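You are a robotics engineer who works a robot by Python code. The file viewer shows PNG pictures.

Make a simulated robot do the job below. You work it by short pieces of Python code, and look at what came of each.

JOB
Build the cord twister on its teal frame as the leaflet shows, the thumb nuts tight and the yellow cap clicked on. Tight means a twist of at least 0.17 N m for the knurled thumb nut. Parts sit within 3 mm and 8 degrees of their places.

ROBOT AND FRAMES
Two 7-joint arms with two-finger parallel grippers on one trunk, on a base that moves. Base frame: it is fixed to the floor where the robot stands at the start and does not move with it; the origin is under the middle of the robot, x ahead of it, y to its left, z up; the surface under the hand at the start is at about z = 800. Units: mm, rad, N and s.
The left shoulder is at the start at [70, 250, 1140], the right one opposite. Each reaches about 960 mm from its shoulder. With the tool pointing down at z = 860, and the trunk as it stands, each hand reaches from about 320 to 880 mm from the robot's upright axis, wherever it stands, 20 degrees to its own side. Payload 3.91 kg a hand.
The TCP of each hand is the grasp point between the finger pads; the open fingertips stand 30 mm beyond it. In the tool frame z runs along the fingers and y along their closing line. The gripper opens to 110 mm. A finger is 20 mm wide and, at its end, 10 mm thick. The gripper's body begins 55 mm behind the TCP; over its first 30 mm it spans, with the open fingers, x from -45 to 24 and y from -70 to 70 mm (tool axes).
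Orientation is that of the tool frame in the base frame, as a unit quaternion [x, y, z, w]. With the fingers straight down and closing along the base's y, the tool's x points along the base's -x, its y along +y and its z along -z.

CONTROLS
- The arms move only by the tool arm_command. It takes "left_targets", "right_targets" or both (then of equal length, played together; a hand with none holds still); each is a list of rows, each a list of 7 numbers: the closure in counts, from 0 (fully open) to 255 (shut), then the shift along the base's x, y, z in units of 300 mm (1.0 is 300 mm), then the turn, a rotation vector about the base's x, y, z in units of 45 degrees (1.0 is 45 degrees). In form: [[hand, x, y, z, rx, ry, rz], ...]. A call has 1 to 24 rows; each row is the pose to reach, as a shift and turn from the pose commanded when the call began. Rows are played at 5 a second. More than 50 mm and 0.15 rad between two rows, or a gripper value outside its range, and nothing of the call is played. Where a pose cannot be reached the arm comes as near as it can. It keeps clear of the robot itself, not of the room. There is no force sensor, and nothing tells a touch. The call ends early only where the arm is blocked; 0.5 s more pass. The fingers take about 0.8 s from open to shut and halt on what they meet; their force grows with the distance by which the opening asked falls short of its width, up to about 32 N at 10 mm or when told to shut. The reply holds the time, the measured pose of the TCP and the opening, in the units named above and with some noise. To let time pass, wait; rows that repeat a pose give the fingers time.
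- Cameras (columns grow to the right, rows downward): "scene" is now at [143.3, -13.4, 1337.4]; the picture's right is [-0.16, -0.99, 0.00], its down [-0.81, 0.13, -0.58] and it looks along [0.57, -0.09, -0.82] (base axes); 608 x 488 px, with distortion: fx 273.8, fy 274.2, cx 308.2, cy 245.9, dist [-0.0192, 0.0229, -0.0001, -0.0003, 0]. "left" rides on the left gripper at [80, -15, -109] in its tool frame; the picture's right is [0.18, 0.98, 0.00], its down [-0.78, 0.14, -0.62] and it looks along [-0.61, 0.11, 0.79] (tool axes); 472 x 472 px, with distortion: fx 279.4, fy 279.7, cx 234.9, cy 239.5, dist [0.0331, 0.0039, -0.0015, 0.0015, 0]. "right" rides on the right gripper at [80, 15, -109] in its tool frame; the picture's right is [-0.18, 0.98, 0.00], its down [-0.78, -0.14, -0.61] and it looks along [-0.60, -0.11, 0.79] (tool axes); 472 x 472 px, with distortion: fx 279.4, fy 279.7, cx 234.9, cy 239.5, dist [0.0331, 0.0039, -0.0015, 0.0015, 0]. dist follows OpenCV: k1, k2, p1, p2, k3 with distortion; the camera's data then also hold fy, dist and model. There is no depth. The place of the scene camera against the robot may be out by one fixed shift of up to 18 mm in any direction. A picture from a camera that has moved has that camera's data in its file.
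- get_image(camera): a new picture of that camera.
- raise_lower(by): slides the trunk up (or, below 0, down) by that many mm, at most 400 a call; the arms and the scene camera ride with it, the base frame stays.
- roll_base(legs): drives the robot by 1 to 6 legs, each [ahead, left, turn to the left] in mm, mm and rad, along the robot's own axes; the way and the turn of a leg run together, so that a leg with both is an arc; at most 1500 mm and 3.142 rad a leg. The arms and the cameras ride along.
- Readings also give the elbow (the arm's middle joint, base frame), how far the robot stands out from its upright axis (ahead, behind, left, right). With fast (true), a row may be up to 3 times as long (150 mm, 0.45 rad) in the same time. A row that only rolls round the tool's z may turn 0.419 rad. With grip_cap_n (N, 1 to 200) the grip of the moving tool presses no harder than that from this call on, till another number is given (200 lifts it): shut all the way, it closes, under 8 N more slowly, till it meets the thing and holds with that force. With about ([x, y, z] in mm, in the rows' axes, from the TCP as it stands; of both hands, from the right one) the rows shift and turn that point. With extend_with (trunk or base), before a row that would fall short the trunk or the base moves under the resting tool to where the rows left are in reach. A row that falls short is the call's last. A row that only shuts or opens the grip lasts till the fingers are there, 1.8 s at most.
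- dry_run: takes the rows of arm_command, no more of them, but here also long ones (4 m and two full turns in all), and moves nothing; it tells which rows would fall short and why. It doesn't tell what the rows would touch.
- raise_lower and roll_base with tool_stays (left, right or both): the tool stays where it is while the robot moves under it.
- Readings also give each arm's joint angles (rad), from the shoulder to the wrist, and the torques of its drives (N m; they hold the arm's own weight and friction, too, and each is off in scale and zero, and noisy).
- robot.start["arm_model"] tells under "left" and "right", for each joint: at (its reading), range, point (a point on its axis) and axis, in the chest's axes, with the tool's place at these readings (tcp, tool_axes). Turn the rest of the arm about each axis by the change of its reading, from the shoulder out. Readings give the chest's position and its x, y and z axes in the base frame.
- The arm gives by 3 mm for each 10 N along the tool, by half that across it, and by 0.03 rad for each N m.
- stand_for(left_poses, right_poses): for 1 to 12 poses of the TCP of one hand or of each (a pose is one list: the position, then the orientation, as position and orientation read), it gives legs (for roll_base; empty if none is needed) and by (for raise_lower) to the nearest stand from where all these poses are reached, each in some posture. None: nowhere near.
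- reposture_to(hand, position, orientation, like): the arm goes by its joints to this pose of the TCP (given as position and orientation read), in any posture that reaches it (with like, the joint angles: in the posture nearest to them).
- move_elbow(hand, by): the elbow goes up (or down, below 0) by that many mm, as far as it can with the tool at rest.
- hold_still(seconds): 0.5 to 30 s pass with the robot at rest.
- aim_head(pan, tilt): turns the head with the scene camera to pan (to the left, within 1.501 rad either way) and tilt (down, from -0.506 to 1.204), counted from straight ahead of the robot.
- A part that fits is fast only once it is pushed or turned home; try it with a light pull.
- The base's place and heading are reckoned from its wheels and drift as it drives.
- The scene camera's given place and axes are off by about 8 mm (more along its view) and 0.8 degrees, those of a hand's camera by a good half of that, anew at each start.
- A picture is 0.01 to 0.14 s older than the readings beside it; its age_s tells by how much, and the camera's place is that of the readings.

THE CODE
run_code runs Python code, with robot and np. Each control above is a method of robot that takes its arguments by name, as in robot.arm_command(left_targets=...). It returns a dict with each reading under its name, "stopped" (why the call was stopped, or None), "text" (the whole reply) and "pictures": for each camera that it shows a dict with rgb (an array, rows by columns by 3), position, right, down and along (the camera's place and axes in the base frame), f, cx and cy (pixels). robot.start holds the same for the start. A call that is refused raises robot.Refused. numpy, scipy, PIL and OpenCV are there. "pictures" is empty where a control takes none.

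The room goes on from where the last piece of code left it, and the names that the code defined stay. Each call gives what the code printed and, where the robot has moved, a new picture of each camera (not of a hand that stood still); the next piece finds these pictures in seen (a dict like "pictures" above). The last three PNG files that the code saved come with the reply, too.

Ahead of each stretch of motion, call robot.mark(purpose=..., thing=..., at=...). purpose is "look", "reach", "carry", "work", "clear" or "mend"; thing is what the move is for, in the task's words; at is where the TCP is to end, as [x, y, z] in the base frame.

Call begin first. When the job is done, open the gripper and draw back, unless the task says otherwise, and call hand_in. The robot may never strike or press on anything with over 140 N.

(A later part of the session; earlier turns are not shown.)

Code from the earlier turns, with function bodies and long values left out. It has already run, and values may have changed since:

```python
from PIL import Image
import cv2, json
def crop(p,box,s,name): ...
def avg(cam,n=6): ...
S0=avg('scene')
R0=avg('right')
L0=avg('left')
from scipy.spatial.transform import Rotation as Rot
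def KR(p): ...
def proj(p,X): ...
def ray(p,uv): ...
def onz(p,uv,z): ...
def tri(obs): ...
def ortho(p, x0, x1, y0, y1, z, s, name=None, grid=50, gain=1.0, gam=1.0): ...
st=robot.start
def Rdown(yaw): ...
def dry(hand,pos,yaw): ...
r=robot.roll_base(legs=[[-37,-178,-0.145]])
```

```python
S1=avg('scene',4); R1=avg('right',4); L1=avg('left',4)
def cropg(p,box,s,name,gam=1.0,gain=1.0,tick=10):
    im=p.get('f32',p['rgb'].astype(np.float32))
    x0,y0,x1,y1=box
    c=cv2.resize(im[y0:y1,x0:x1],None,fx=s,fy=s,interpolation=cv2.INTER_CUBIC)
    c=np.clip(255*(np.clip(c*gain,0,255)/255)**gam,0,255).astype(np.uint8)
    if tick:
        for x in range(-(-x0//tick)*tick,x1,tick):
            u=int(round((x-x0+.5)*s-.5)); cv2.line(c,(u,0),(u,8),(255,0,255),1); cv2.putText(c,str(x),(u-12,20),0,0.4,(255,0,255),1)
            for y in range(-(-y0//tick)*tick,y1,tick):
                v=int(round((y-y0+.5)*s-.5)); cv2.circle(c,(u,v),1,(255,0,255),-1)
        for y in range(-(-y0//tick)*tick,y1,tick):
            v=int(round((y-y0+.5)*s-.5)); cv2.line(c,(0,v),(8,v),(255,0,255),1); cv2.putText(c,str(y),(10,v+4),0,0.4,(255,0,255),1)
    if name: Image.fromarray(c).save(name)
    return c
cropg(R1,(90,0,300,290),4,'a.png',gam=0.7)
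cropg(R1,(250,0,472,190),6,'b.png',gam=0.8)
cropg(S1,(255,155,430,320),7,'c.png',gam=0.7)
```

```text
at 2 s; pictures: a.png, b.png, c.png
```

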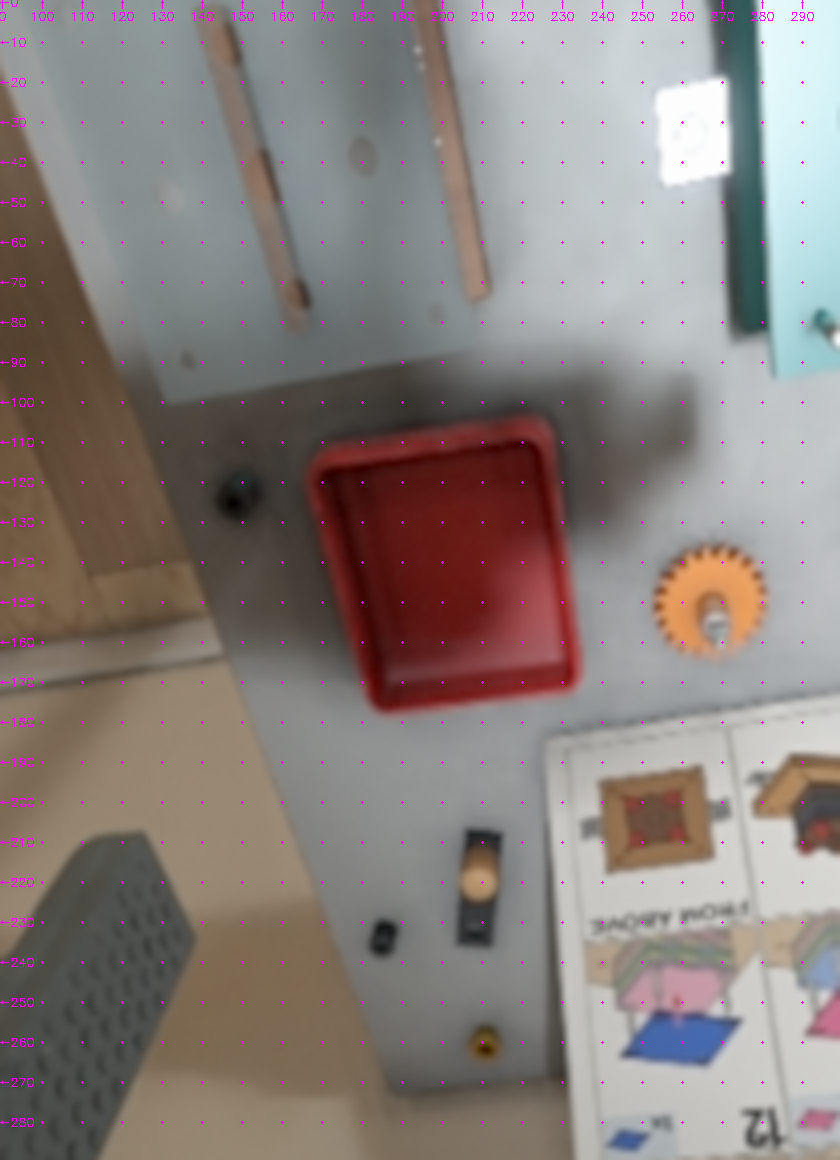

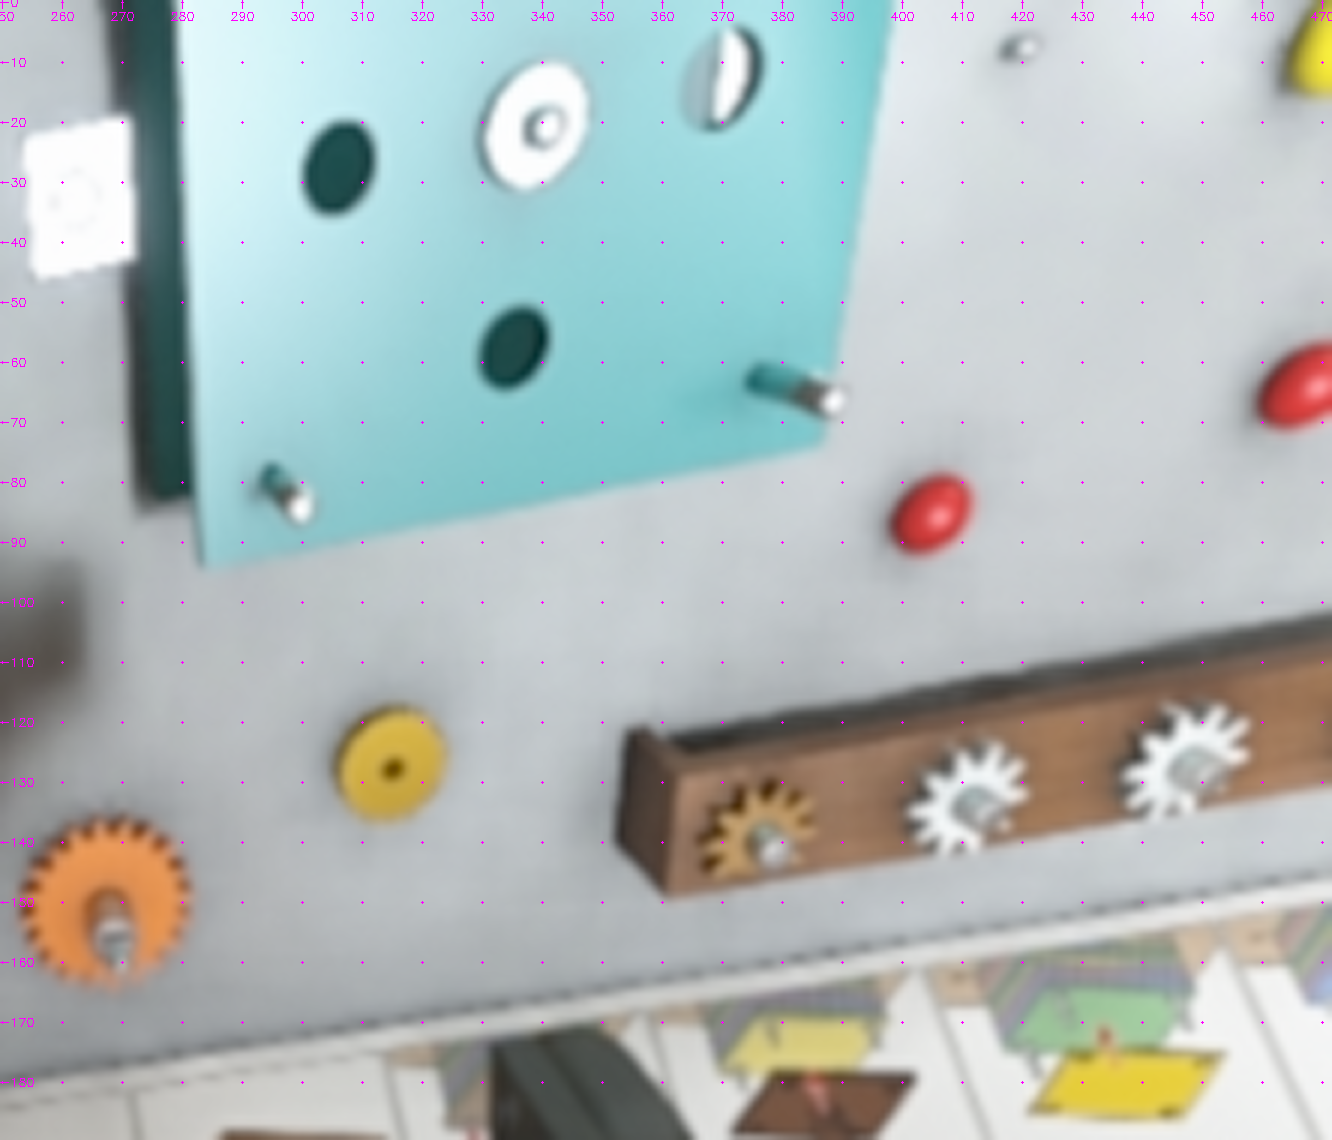

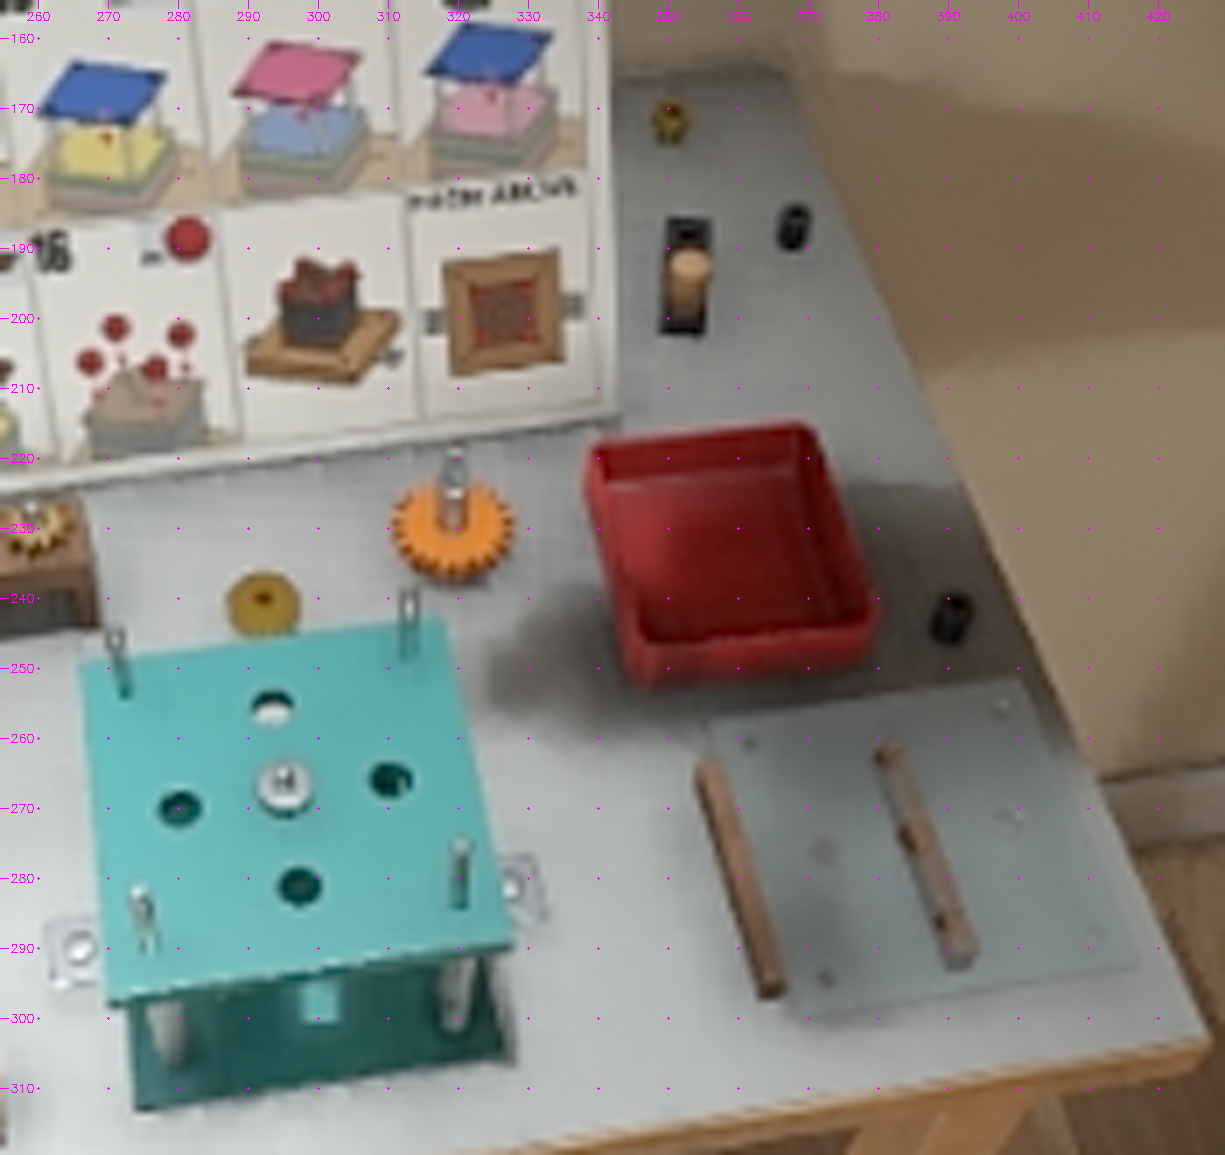

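```python
for i in range(5):
    r=robot.get_image(camera='right')
    p=r['pictures']['right']
    print(r.keys() if i==0 else '', p['position'],np.round(p['along'],4).tolist(),r.get('right_position'),r.get('right_orientation'),r.get('right_joint angles'),r.get('right_joint torques'))
print(r['text'])
print('B4',tri([(S1,(350.5,171)),(R1,(210.7,260))]), onz(R1,(210.7,260),810))
print('sp',tri([(S1,(368,187)),(R1,(185.2,233.7))]))
print('sp',tri([(S1,(390.5,243)),(R1,(149,123))]))
print('crank knob',tri([(S1,(353,192.5)),(R1,(209.2,220))]))
print('stud',tri([(S1,(271,244.7)),(R1,(388.7,66.3)),(L1,(6,53))]))
print('stud',tri([(S1,(313,239.3)),(R1,(299.7,84))]))
print('hole',tri([(S1,(293.3,255.5)),(R1,(335.3,57.3))]))
print('hole',tri([(S1,(310.2,266)),(R1,(306.2,27.3))]))
print('hole',tri([(S1,(280,270)),(R1,(370,12.5))]))
print('leaf R top right',tri([(S0,(480.5,92)),(S1,(341,86))]))
print('leaf R bot right',tri([(S1,(343,214)),(R1,(225.7,183.5)),(S0,(451.5,226))]))
print('leaf L icon',tri([(S0,(130.2,194.2)),(L0,(266,259)),(L1,(429,266))]))
print('leaf L TR',tri([(S0,(253,92.5)),(S1,(109,102))]))
print('leaf L BR',tri([(S0,(263,226)),(S1,(154,236)),(L1,(254,194)),(L0,(91,159))]))
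cropg(L1,(0,0,472,300),3,'a.png',gam=1,tick=20)
```

```text
dict_keys(['stopped', 'text', 'taken', 'pictures']) [ 324.9 -354.3 1235.4] [0.5801, -0.205, -0.7883] None None None None
 [ 324.9 -354.3 1235.4] [0.5801, -0.205, -0.7883] None None None None
 [ 324.9 -354.3 1235.4] [0.5801, -0.205, -0.7883] None None None None
 [ 324.9 -354.3 1235.4] [0.5801, -0.205, -0.7883] None None None None
 [ 324.9 -354.3 1235.4] [0.5801, -0.205, -0.7883] None None None None
taken
B4 (array([ 698.7 , -543.57,  776.66]), [[-0.2, -0.1], [-0.3, -0.1]]) [ 671.91 -529.39  810.  ]
sp (array([ 613.65, -563.93,  778.6 ]), [[0.0, 0.0], [0.0, 0.0]])
sp (array([ 396.37, -515.98,  801.71]), [[-0.4, 0.0], [-0.6, -0.0]])
crank knob (array([ 582.37, -497.11,  804.63]), [[-0.4, -0.1], [-0.6, -0.1]])
stud (array([ 411.64, -228.7 ,  901.6 ]), [[-3.1, -1.2], [-6.1, 0.1], [-1.7, -2.4]])
stud (array([ 395.06, -312.8 ,  904.64]), [[-1.8, -0.8], [-3.5, -1.6]])
hole (array([ 389.52, -269.12,  875.6 ]), [[-1.9, -1.0], [-3.7, -1.8]])
hole (array([ 354.59, -293.81,  876.12]), [[-1.9, -0.8], [-3.6, -1.6]])
hole (array([ 364.25, -234.75,  877.3 ]), [[-2.1, -1.1], [-4.3, -2.1]])
leaf R top right (array([ 696.74, -483.48, 1041.55]), [[-0.6, 1.8], [0.0, -1.8]])
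leaf R bot right (array([ 524.85, -444.12,  798.23]), [[-0.5, -0.9], [-1.1, -0.7], [-0.3, 0.5]])
leaf L icon (array([720.57, 353.33, 856.27]), [[-1.3, -3.8], [1.6, -1.5], [-2.7, -3.6]])
leaf L TR (array([ 756.41,    8.73, 1050.06]), [[0.1, 1.3], [-0.5, -1.3]])
leaf L BR (array([618.5 ,  34.76, 783.79]), [[-1.3, -1.4], [0.8, -2.2], [-1.5, -3.6], [2.4, -1.3]])
at 2 s; pictures: a.png
```

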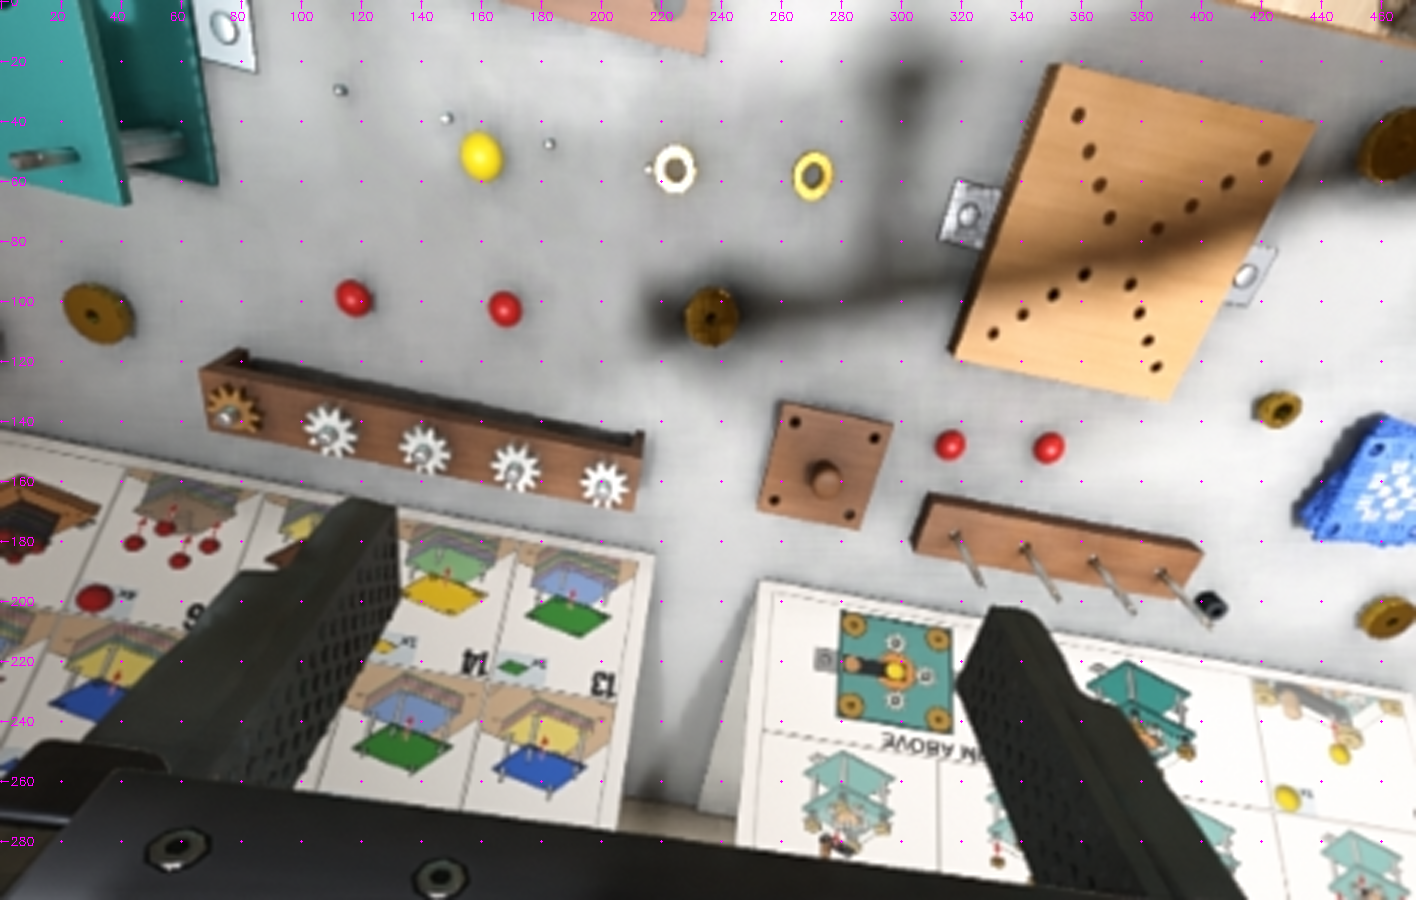

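```python
r1={'left_position':[459.0,-0.5,1131.8],'left_orientation':[0.079,0.997,-0.001,-0.001],'right_position':[402.1,-381.8,1126.1],'right_orientation':[0.078,0.997,-0.001,-0.002]}
PAIRS={'left':[],'right':[]}
def addpair(h,rd,p):
    K,R,c,d=KR(p); Rt=Rot.from_quat(rd[h+'_orientation']).as_matrix(); t=np.array(rd[h+'_position'])
    PAIRS[h].append((Rt.T@(c-t),Rt.T@R.T))
addpair('left',st,L0);addpair('right',st,R0);addpair('left',r1,L1);addpair('right',r1,R1)
for h in PAIRS:
    for t,R in PAIRS[h]: print(h,t,np.round(R.T,4).tolist())
for a,b in ((L0,L1),(R0,R1),(S0,S1)):
    _,Ra,ca,_=KR(a);_,Rb,cb,_=KR(b); D=Rb.T@Ra
    print(np.round(Rot.from_matrix(D).as_rotvec(),5).tolist(), cb-D@ca)
import inspect
print([m for m in dir(robot) if not m.startswith('_')])
```

```text
left [  78.71  -15.41 -107.11] [[0.1773, 0.9841, -0.0004], [-0.7752, 0.1394, -0.6162], [-0.6064, 0.1096, 0.7876]]
left [  80.11  -14.09 -108.02] [[0.1793, 0.9838, 0.0001], [-0.7759, 0.1415, -0.6148], [-0.6048, 0.1101, 0.7887]]
right [  80.4    16.28 -109.43] [[-0.1784, 0.984, -0.0004], [-0.7758, -0.141, -0.615], [-0.6052, -0.1094, 0.7885]]
right [  80.96   14.91 -109.03] [[-0.1794, 0.9838, -0.0004], [-0.7735, -0.1413, -0.6179], [-0.6079, -0.1105, 0.7863]]
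[-0.00087, 0.00158, -0.15614] [ -53.57 -173.02    2.93]
[-0.001, 0.00027, -0.1571] [ -53.28 -172.65   -0.24]
[-0.00038, 0.00011, -0.1568] [ -52.23 -171.18    0.01]
['Refused', 'start']
at 2 s; pictures: none, as the robot has not moved
```

```python
from scipy.spatial.transform import Slerp
CMD={'left':[np.array([458.3,-0.6,1131.2]),Rdown(-8.97),110.],'right':[np.array([402.2,-382.0,1126.2]),Rdown(-8.97),110.]}
LOG=[]; DB=[]
def cnt(o): return float(np.clip(255*(1-o/110.),0,255))
def plan(h,wps,v=45,w=0.135,acc=22,rad=30):
    P=[CMD[h][0]];Q=[CMD[h][1]];O=[CMD[h][2]];V=[];RR=[0]
    for x in wps:
        P.append(np.array(x.get('p',P[-1]),float));Q.append(x.get('R',Q[-1]));O.append(x.get('o',O[-1]));V.append(x.get('v',v));RR.append(x.get('r',rad))
    n=len(P)-1; M=60
    s=np.linspace(0,n,n*M+1); idx=np.minimum(s.astype(int),n-1); f=s-idx
    P_=np.array(P); L=np.linalg.norm(np.diff(P_,axis=0),axis=1)
    pos=P_[idx]+(P_[idx+1]-P_[idx])*f[:,None]
    for i in range(1,n):
        if L[i-1]<1e-3 or L[i]<1e-3: continue
        r=min(RR[i],.45*L[i-1],.45*L[i])
        if r<=0: continue
        a=r/L[i-1];b=r/L[i];A=P_[i]+(P_[i-1]-P_[i])*a;B=P_[i]+(P_[i+1]-P_[i])*b
        m=(s>i-a)&(s<i+b); t=np.where(s[m]<i,.5*(s[m]-(i-a))/a,.5+.5*(s[m]-i)/b)[:,None]
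        pos[m]=(1-t)**2*A+2*t*(1-t)*P_[i]+t*t*B
    sl=Slerp(np.arange(n+1),Rot.concatenate(Q)); rot=sl(s); op=np.interp(s,np.arange(n+1),O)
    dp=np.linalg.norm(np.diff(pos,axis=0),axis=1); dr=(rot[1:]*rot[:-1].inv()).as_rotvec(); da=np.linalg.norm(dr,axis=1)
    tz=rot[:-1].apply([0,0,1.])
    ds=np.maximum(np.maximum(dp,da*v/w),np.abs(np.diff(op))*v/30)+1e-6
    vl=np.minimum(v,np.array(V)[idx[:-1]]*ds/np.maximum(dp,1e-9)); vl=np.r_[0,np.minimum(vl[:-1],vl[1:]),0]
    for i in range(1,len(vl)): vl[i]=min(vl[i],np.sqrt(vl[i-1]**2+2*acc*ds[i-1]))
    for i in range(len(vl)-2,-1,-1): vl[i]=min(vl[i],np.sqrt(vl[i+1]**2+2*acc*ds[i]))
    T=np.r_[0,np.cumsum(ds/np.maximum((vl[1:]+vl[:-1])/2,1e-6))]
    def samp(N):
        ss=np.interp(np.linspace(0,T[-1],N+1)[1:],T,s); ss[-1]=n
        return [(np.array([np.interp(x,s,pos[:,k]) for k in range(3)]),sl(x),float(np.interp(x,s,op))) for x in ss]
    return max(1,int(np.ceil(T[-1]-0.05))),samp
def torows(h,seq):
    p0,R0_,_=CMD[h]
    return [[cnt(o)]+((p-p0)/300).tolist()+((R*R0_.inv()).as_rotvec()/(np.pi/4)).tolist() for p,R,o in seq]
LAST={}
def report(r,hs,quiet=False):
    global LAST
    LAST=r; LOG.append(({k:v for k,v in r.items() if k!='pictures'},{h:list(CMD[h]) for h in CMD}))
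    for h in CMD:
        if h in r.get('pictures',{}): addpair(h,r,r['pictures'][h])
    if r['stopped']: print('STOPPED',r['stopped'])
    if not quiet:
      for h in hs:
        e=np.array(r[h+'_position'])-CMD[h][0]; er=(Rot.from_quat(r[h+'_orientation'])*CMD[h][1].inv()).as_rotvec()
        print(h,'t=%.1f'%r['time'],'cmd',CMD[h][0],'err',e,'rot(mrad)',np.round(er*1000),'open',r[h+'_opening'],'\n  q',r[h+'_joint angles'],'tau',r[h+'_joint torques'],'chest',r['chest position'])
def play(seqs,quiet=False,**kw):
    N=len(next(iter(seqs.values()))); k=int(np.ceil(N/24)); i=0
    for c in range(k):
        j=int(round(N*(c+1)/k))
        r=robot.arm_command(**{h+'_targets':torows(h,s[i:j]) for h,s in seqs.items()},**kw)
        if r['stopped'] or 'short' in r['text']:
            print(r['text']); report(r,seqs.keys()); print('!!! CMD not updated'); return r
        for h,s in seqs.items(): CMD[h]=list(s[j-1])
        i=j
        report(r,seqs.keys(),quiet or c<k-1)
    return r
def mkseq(left=None,right=None,**pk):
    pl={h:plan(h,w,**pk) for h,w in (('left',left),('right',right)) if w}
    N=max(x[0] for x in pl.values())
    return {h:x[1](N) for h,x in pl.items()}
def move(left=None,right=None,quiet=False,kw={},**pk):
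    return play(mkseq(left,right,**pk),quiet,**kw)
def check(left=None,right=None,**pk):
    seqs=mkseq(left,right,**pk); N=len(next(iter(seqs.values())))
    ii=np.unique(np.round(np.linspace(0,N-1,min(N,24))).astype(int))
    r=robot.dry_run(**{h+'_targets':torows(h,[s[i] for i in ii]) for h,s in seqs.items()}); print(N,'rows:',r['text']); return r
def Rtilt(yaw,fwd=0,side=0):
    # fwd>0: fingers point ahead (away from the camera side); side>0: fingers point to the hand's left
    return Rot.from_euler('z',yaw,degrees=True)*Rot.from_euler('y',-fwd,degrees=True)*Rot.from_euler('x',side,degrees=True)*Rot.from_quat([0,1,0,0])
def snap(h,n=3,tag=''):
    q=avg(h,n); q['cam']=h; q['tag']=tag; q['id']=len(DB)
    if h in CMD: q['cmd']=list(CMD[h]); q['rd']=(np.array(LAST[h+'_position']),Rot.from_quat(LAST[h+'_orientation']),LAST[h+'_opening']); q['q']=LAST[h+'_joint angles']
    DB.append(q); return q
wp=[dict(p=[565,205,1105],R=Rtilt(-20,30))]
print(Rtilt(0,30).apply([0,0,1]))
check(left=wp)
```

```text
[ 0.5   0.   -0.87]
8 rows: every row is in reach
at 2 s; pictures: scene
```

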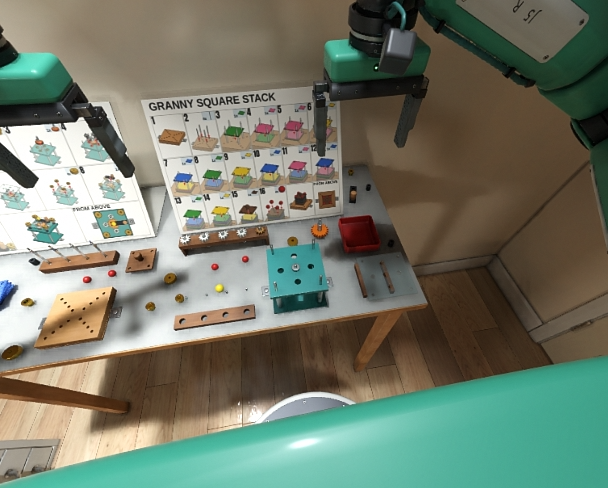

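```python
robot.mark(purpose='look',thing='leaflet',at=[600,215,1105])
r=robot.aim_head(pan=0.16,tilt=0.9)
r=move(left=[dict(p=[600,215,1105],R=Rtilt(-18,30))])
L2=snap('left',3,'leaflet'); S2=snap('scene',3)
im=np.rot90(L2['rgb'][0:310],2)
Image.fromarray(cv2.resize(im,None,fx=3.3,fy=3.3,interpolation=cv2.INTER_CUBIC)).save('a.png')
print(r['text'])
```

```text
left t=6.0 cmd [ 600.  215. 1105.] err [-1.7  0.6 -0.8] rot(mrad) [ 0.  6. -2.] open 110.0 
  q [1.546, 1.377, -1.197, 1.838, 1.503, -1.412, 0.304] tau [15.27, 0.21, 12.2, -0.92, -0.29, 0.18, 0.0] chest [-49.0, -169.6, 1141.8]
time: 6.0
left_position: [598.3, 215.6, 1104.2]
left_orientation: [0.152, 0.955, -0.041, 0.253]
left_opening: 110.0
left_joint angles: [1.546, 1.377, -1.197, 1.838, 1.503, -1.412, 0.304]
left_joint torques: [15.27, 0.21, 12.2, -0.92, -0.29, 0.18, 0.0]
left_elbow: [207.1, 434.7, 1149.5]
right_position: [402.0, -381.4, 1126.2]
right_orientation: [0.078, 0.997, -0.001, -0.002]
right_opening: 110.1
right_joint angles: [1.6, 0.616, -1.11, 1.977, -1.347, 1.997, -1.726]
right_joint torques: [19.54, 1.09, 9.29, -2.17, -0.18, -0.01, -0.32]
right_elbow: [277.2, -695.0, 1160.5]
left joints allow a turn about the tool's z of: [3.316, -2.618]
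trunk travel left (down, up): [-575.0, 365.0]
robot x, y, heading: [-51.1, -169.6, -0.156]
stands out: [614.0, 290.0, 713.0, 546.0]
chest position: [-49.0, -169.6, 1141.8]
chest axes: [[0.9877, -0.1561, -0.0033], [0.1561, 0.9877, -0.0011], [0.0034, 0.0005, 1.0]]
head pan, tilt: [0.161, 0.901]
at 6 s; pictures: scene, left, a.png
```

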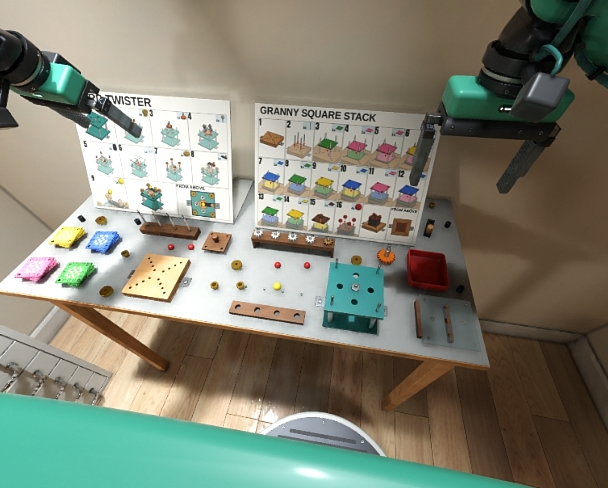

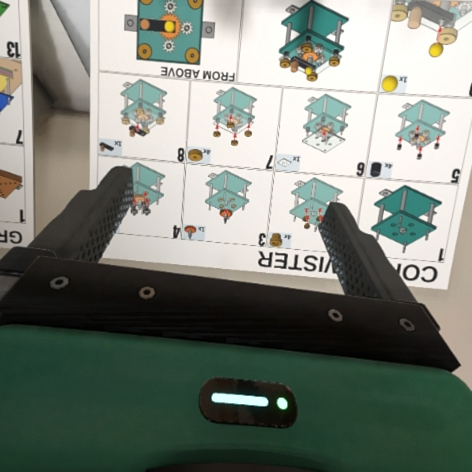

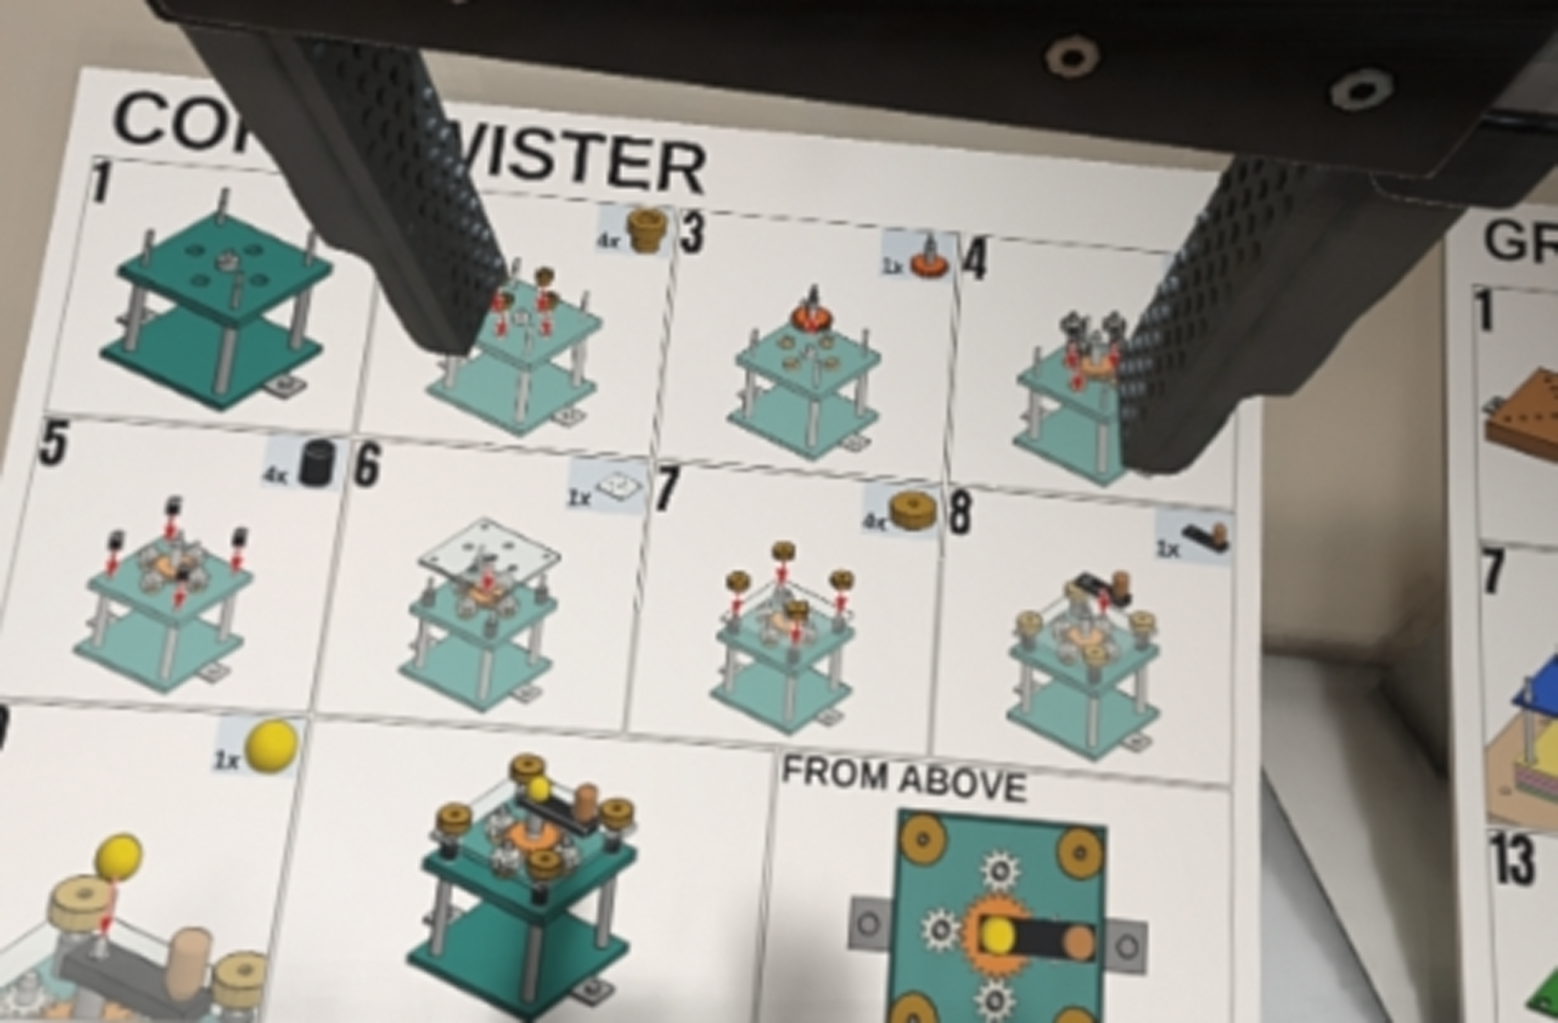

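```python
im=np.ascontiguousarray(np.rot90(L2['rgb'][0:310],2))
def z(im,box,s):
    x0,y0,x1,y1=box; return cv2.resize(im[y0:y1,x0:x1],None,fx=s,fy=s,interpolation=cv2.INTER_LANCZOS4)
Image.fromarray(z(im,(0,205,210,310),7)).save('a.png')
Image.fromarray(z(im,(170,55,380,230),7)).save('b.png')
R2=snap('right',3)
print(R2['position']-R1['position'],np.round(R2['along']-R1['along'],4).tolist(),np.round(R2['right']-R1['right'],4).tolist())
```

```text
[-0.2  0.5  0.1] [0.0, -0.0003, 0.0] [-0.0001, 0.0, -0.0003]
at 6 s; pictures: a.png, b.png
```

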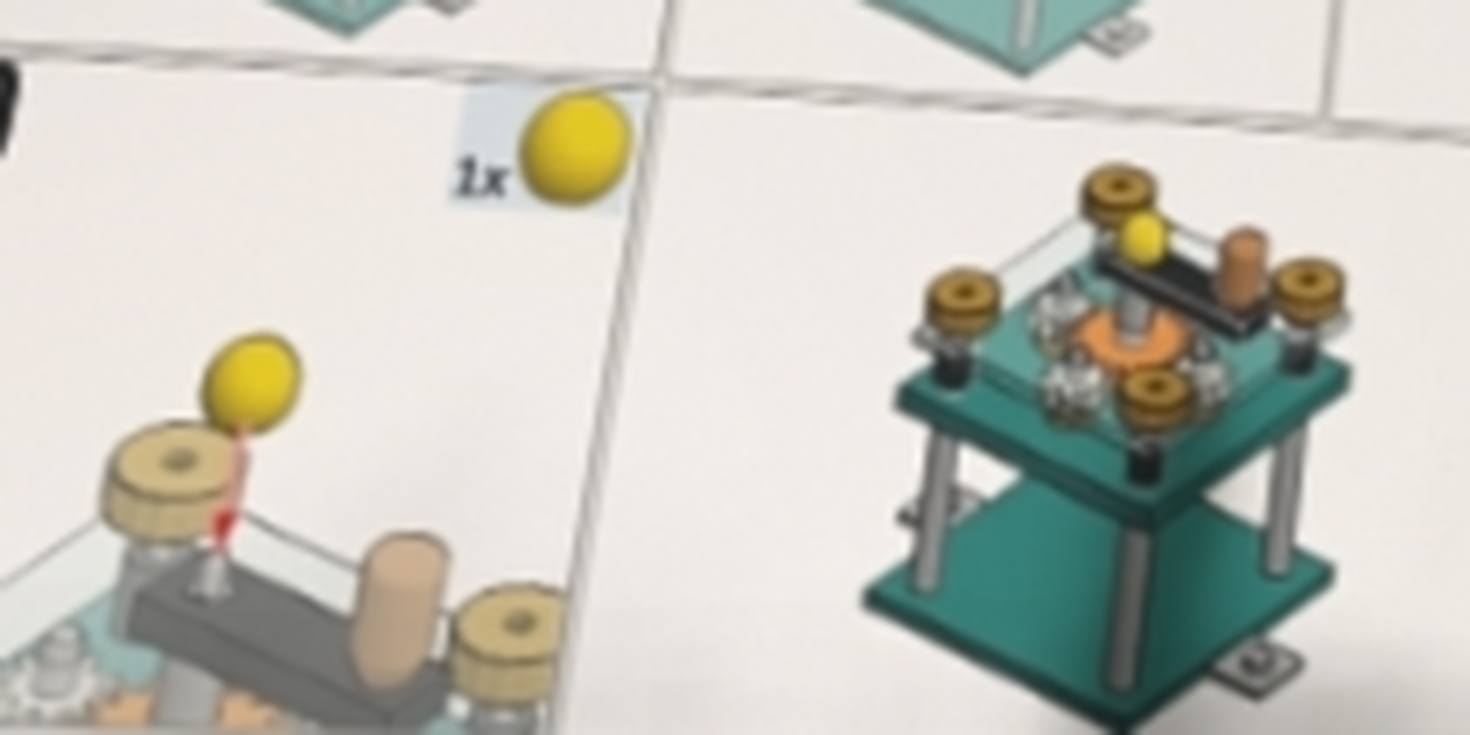

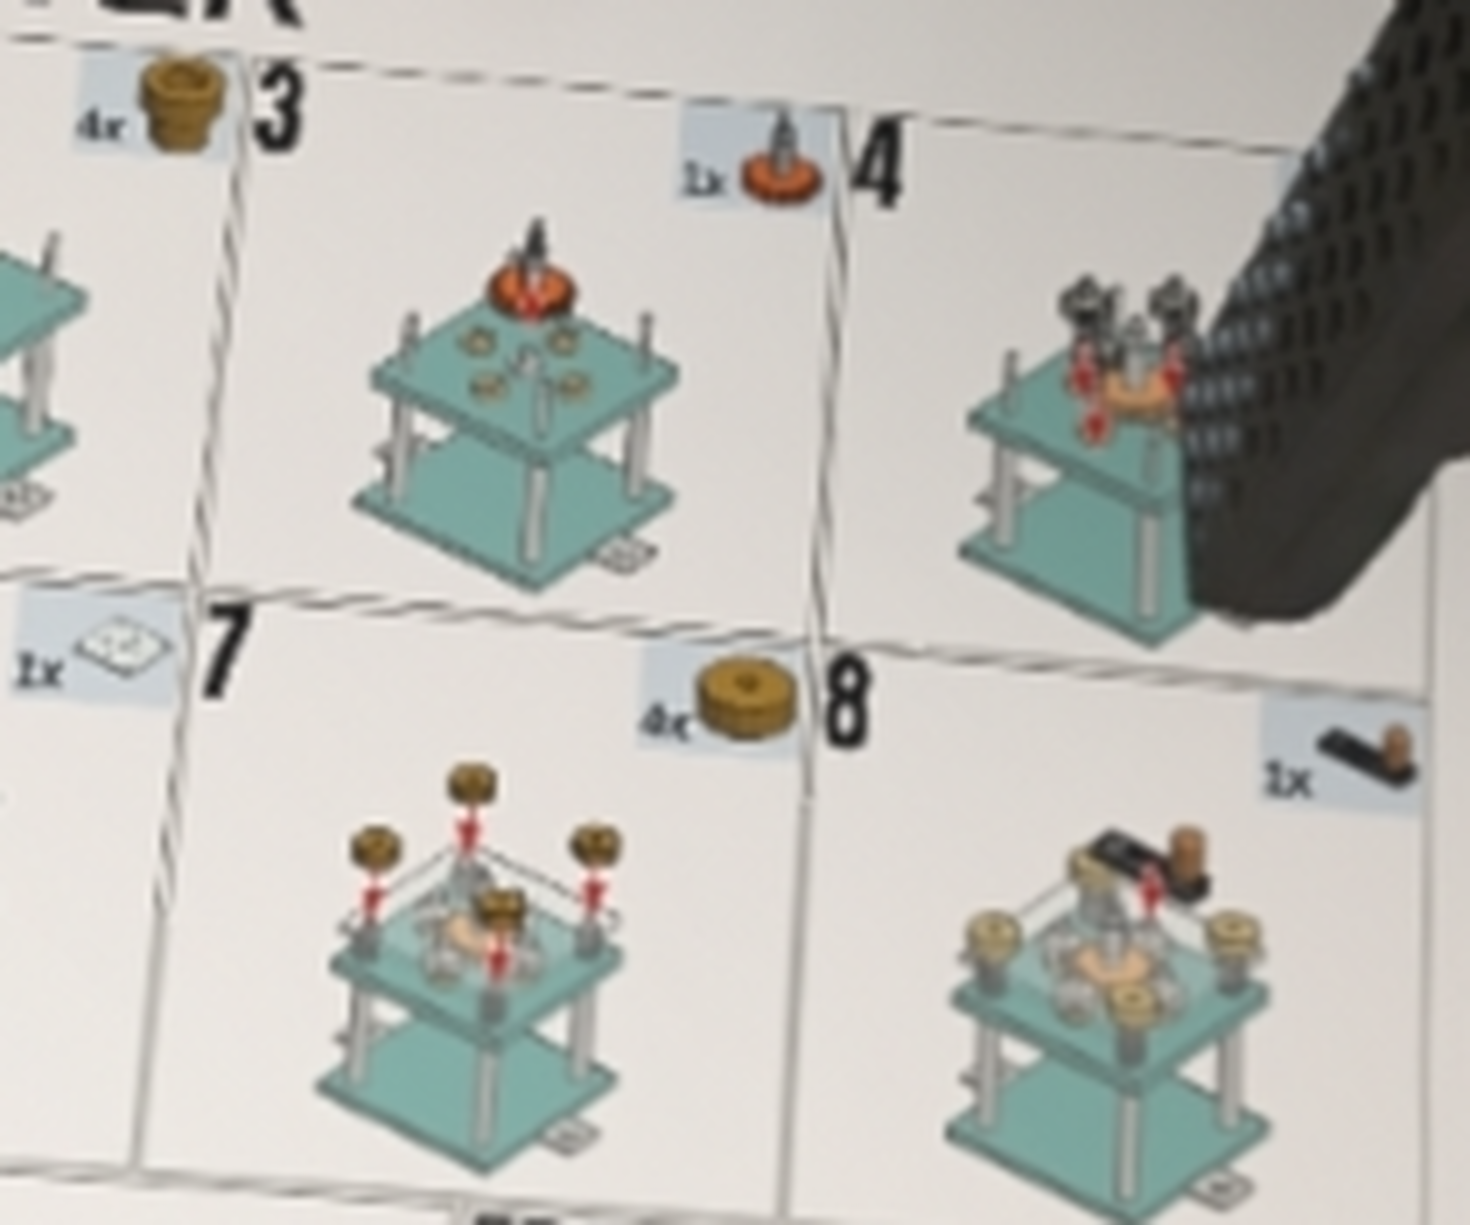

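```python
for q,c,t in ((S0,'scene','S0'),(R0,'right','R0'),(L0,'left','L0'),(S1,'scene','S1'),(R1,'right','R1'),(L1,'left','L1')):
    q['cam']=c;q['tag']=t;q['id']=len(DB);q['pre']=t.endswith('0');DB.append(q)
from scipy import ndimage as ndi
def blobs(p,kind):
    f=p['f32'];r,g,b=f[...,0],f[...,1],f[...,2]
    if kind=='red': m=(r>1.9*g)&(r>1.9*b)&(r>60)
    else: m=(r>2.0*b)&(g>2.0*b)&(g>.82*r)&(r>120)
    m=ndi.binary_fill_holes(m); l,n=ndi.label(m)
    return [(np.array(ndi.center_of_mass(l==i+1))[::-1],(l==i+1).sum()) for i in range(n) if (l==i+1).sum()>10]
PT={'rb1':[527,176,803],'rb2':[527,127,803],'rb3':[468,-100,803],'rb4':[468,-170,803],'yb':[409,-101,805]}
OBS={}
for q in DB:
    for k in PT:
        bl=blobs(q,'yellow' if k=='yb' else 'red'); u=proj(q,PT[k])
        if not bl or not(8<u[0]<q['rgb'].shape[1]-8 and 8<u[1]<q['rgb'].shape[0]-8): continue
        d=[np.linalg.norm(b[0]-u) for b in bl]; i=np.argmin(d)
        if d[i]<11: OBS[(q['id'],k)]=(bl[i][0],0.5); print(q['id'],q['tag'],k,bl[i][0],bl[i][0]-u,bl[i][1])
cropg(L0,(130,0,260,120),8,'a.png')
cropg(S0,(160,230,300,330),8,'b.png')
```

```text
1  rb1 [170.41 246.72] [1.14 3.35] 29
1  rb2 [190.37 246.59] [1.86 3.16] 27
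1  rb3 [277.28 264.59] [1.11 1.61] 29
1  rb4 [306.5  264.79] [1.11 1.71] 28
1  yb [277.16 286.38] [2.6  2.33] 32
2  rb3 [465.81  64.51] [5.45 1.37] 130
2  rb4 [404.14  85.55] [ 4.33 -0.08] 118
3 S0 rb1 [203.37 259.63] [1.16 3.23] 30
3 S0 rb2 [225.5 256.6] [2.03 2.91] 30
3 S0 rb3 [323.81 263.  ] [0.65 0.94] 31
3 S0 rb4 [353.72 258.81] [0.95 0.74] 32
3 S0 yb [330.86 285.5 ] [2.13 1.16] 44
4 R0 rb2 [438.36  90.39] [5.28 2.01] 122
4 R0 rb3 [263.99  78.78] [3.79 2.4 ] 105
4 R0 rb4 [211.43  88.41] [2.16 1.25] 100
4 R0 yb [256.5   21.68] [2.82 2.11] 195
5 L0 rb1 [184.38 124.05] [4.14 3.62] 87
5 L0 rb2 [148.99 116.67] [2.8  2.88] 89
6 S1 rb1 [ 86.55 279.26] [2.72 4.51] 38
6 S1 rb2 [111.53 272.85] [3.61 3.97] 40
6 S1 rb3 [214.45 266.42] [1.93 2.65] 31
6 S1 rb4 [244.72 258.59] [1.88 2.67] 29
6 S1 yb [219. 288.] [3.12 2.71] 41
7 R1 rb3 [466.14  64.31] [5.43 1.49] 125
7 R1 rb4 [404.89  85.45] [4.77 0.1 ] 117
8 L1 rb1 [349.32 148.97] [1.54 4.25] 71
8 L1 rb2 [316.32 147.97] [0.25 3.66] 71
8 L1 rb3 [167.84 102.8 ] [3.26 4.11] 96
8 L1 rb4 [117.3  99.1] [2.91 2.23] 105
8 L1 yb [160.09  51.81] [3.18 5.02] 163
at 6 s; pictures: a.png, b.png
```

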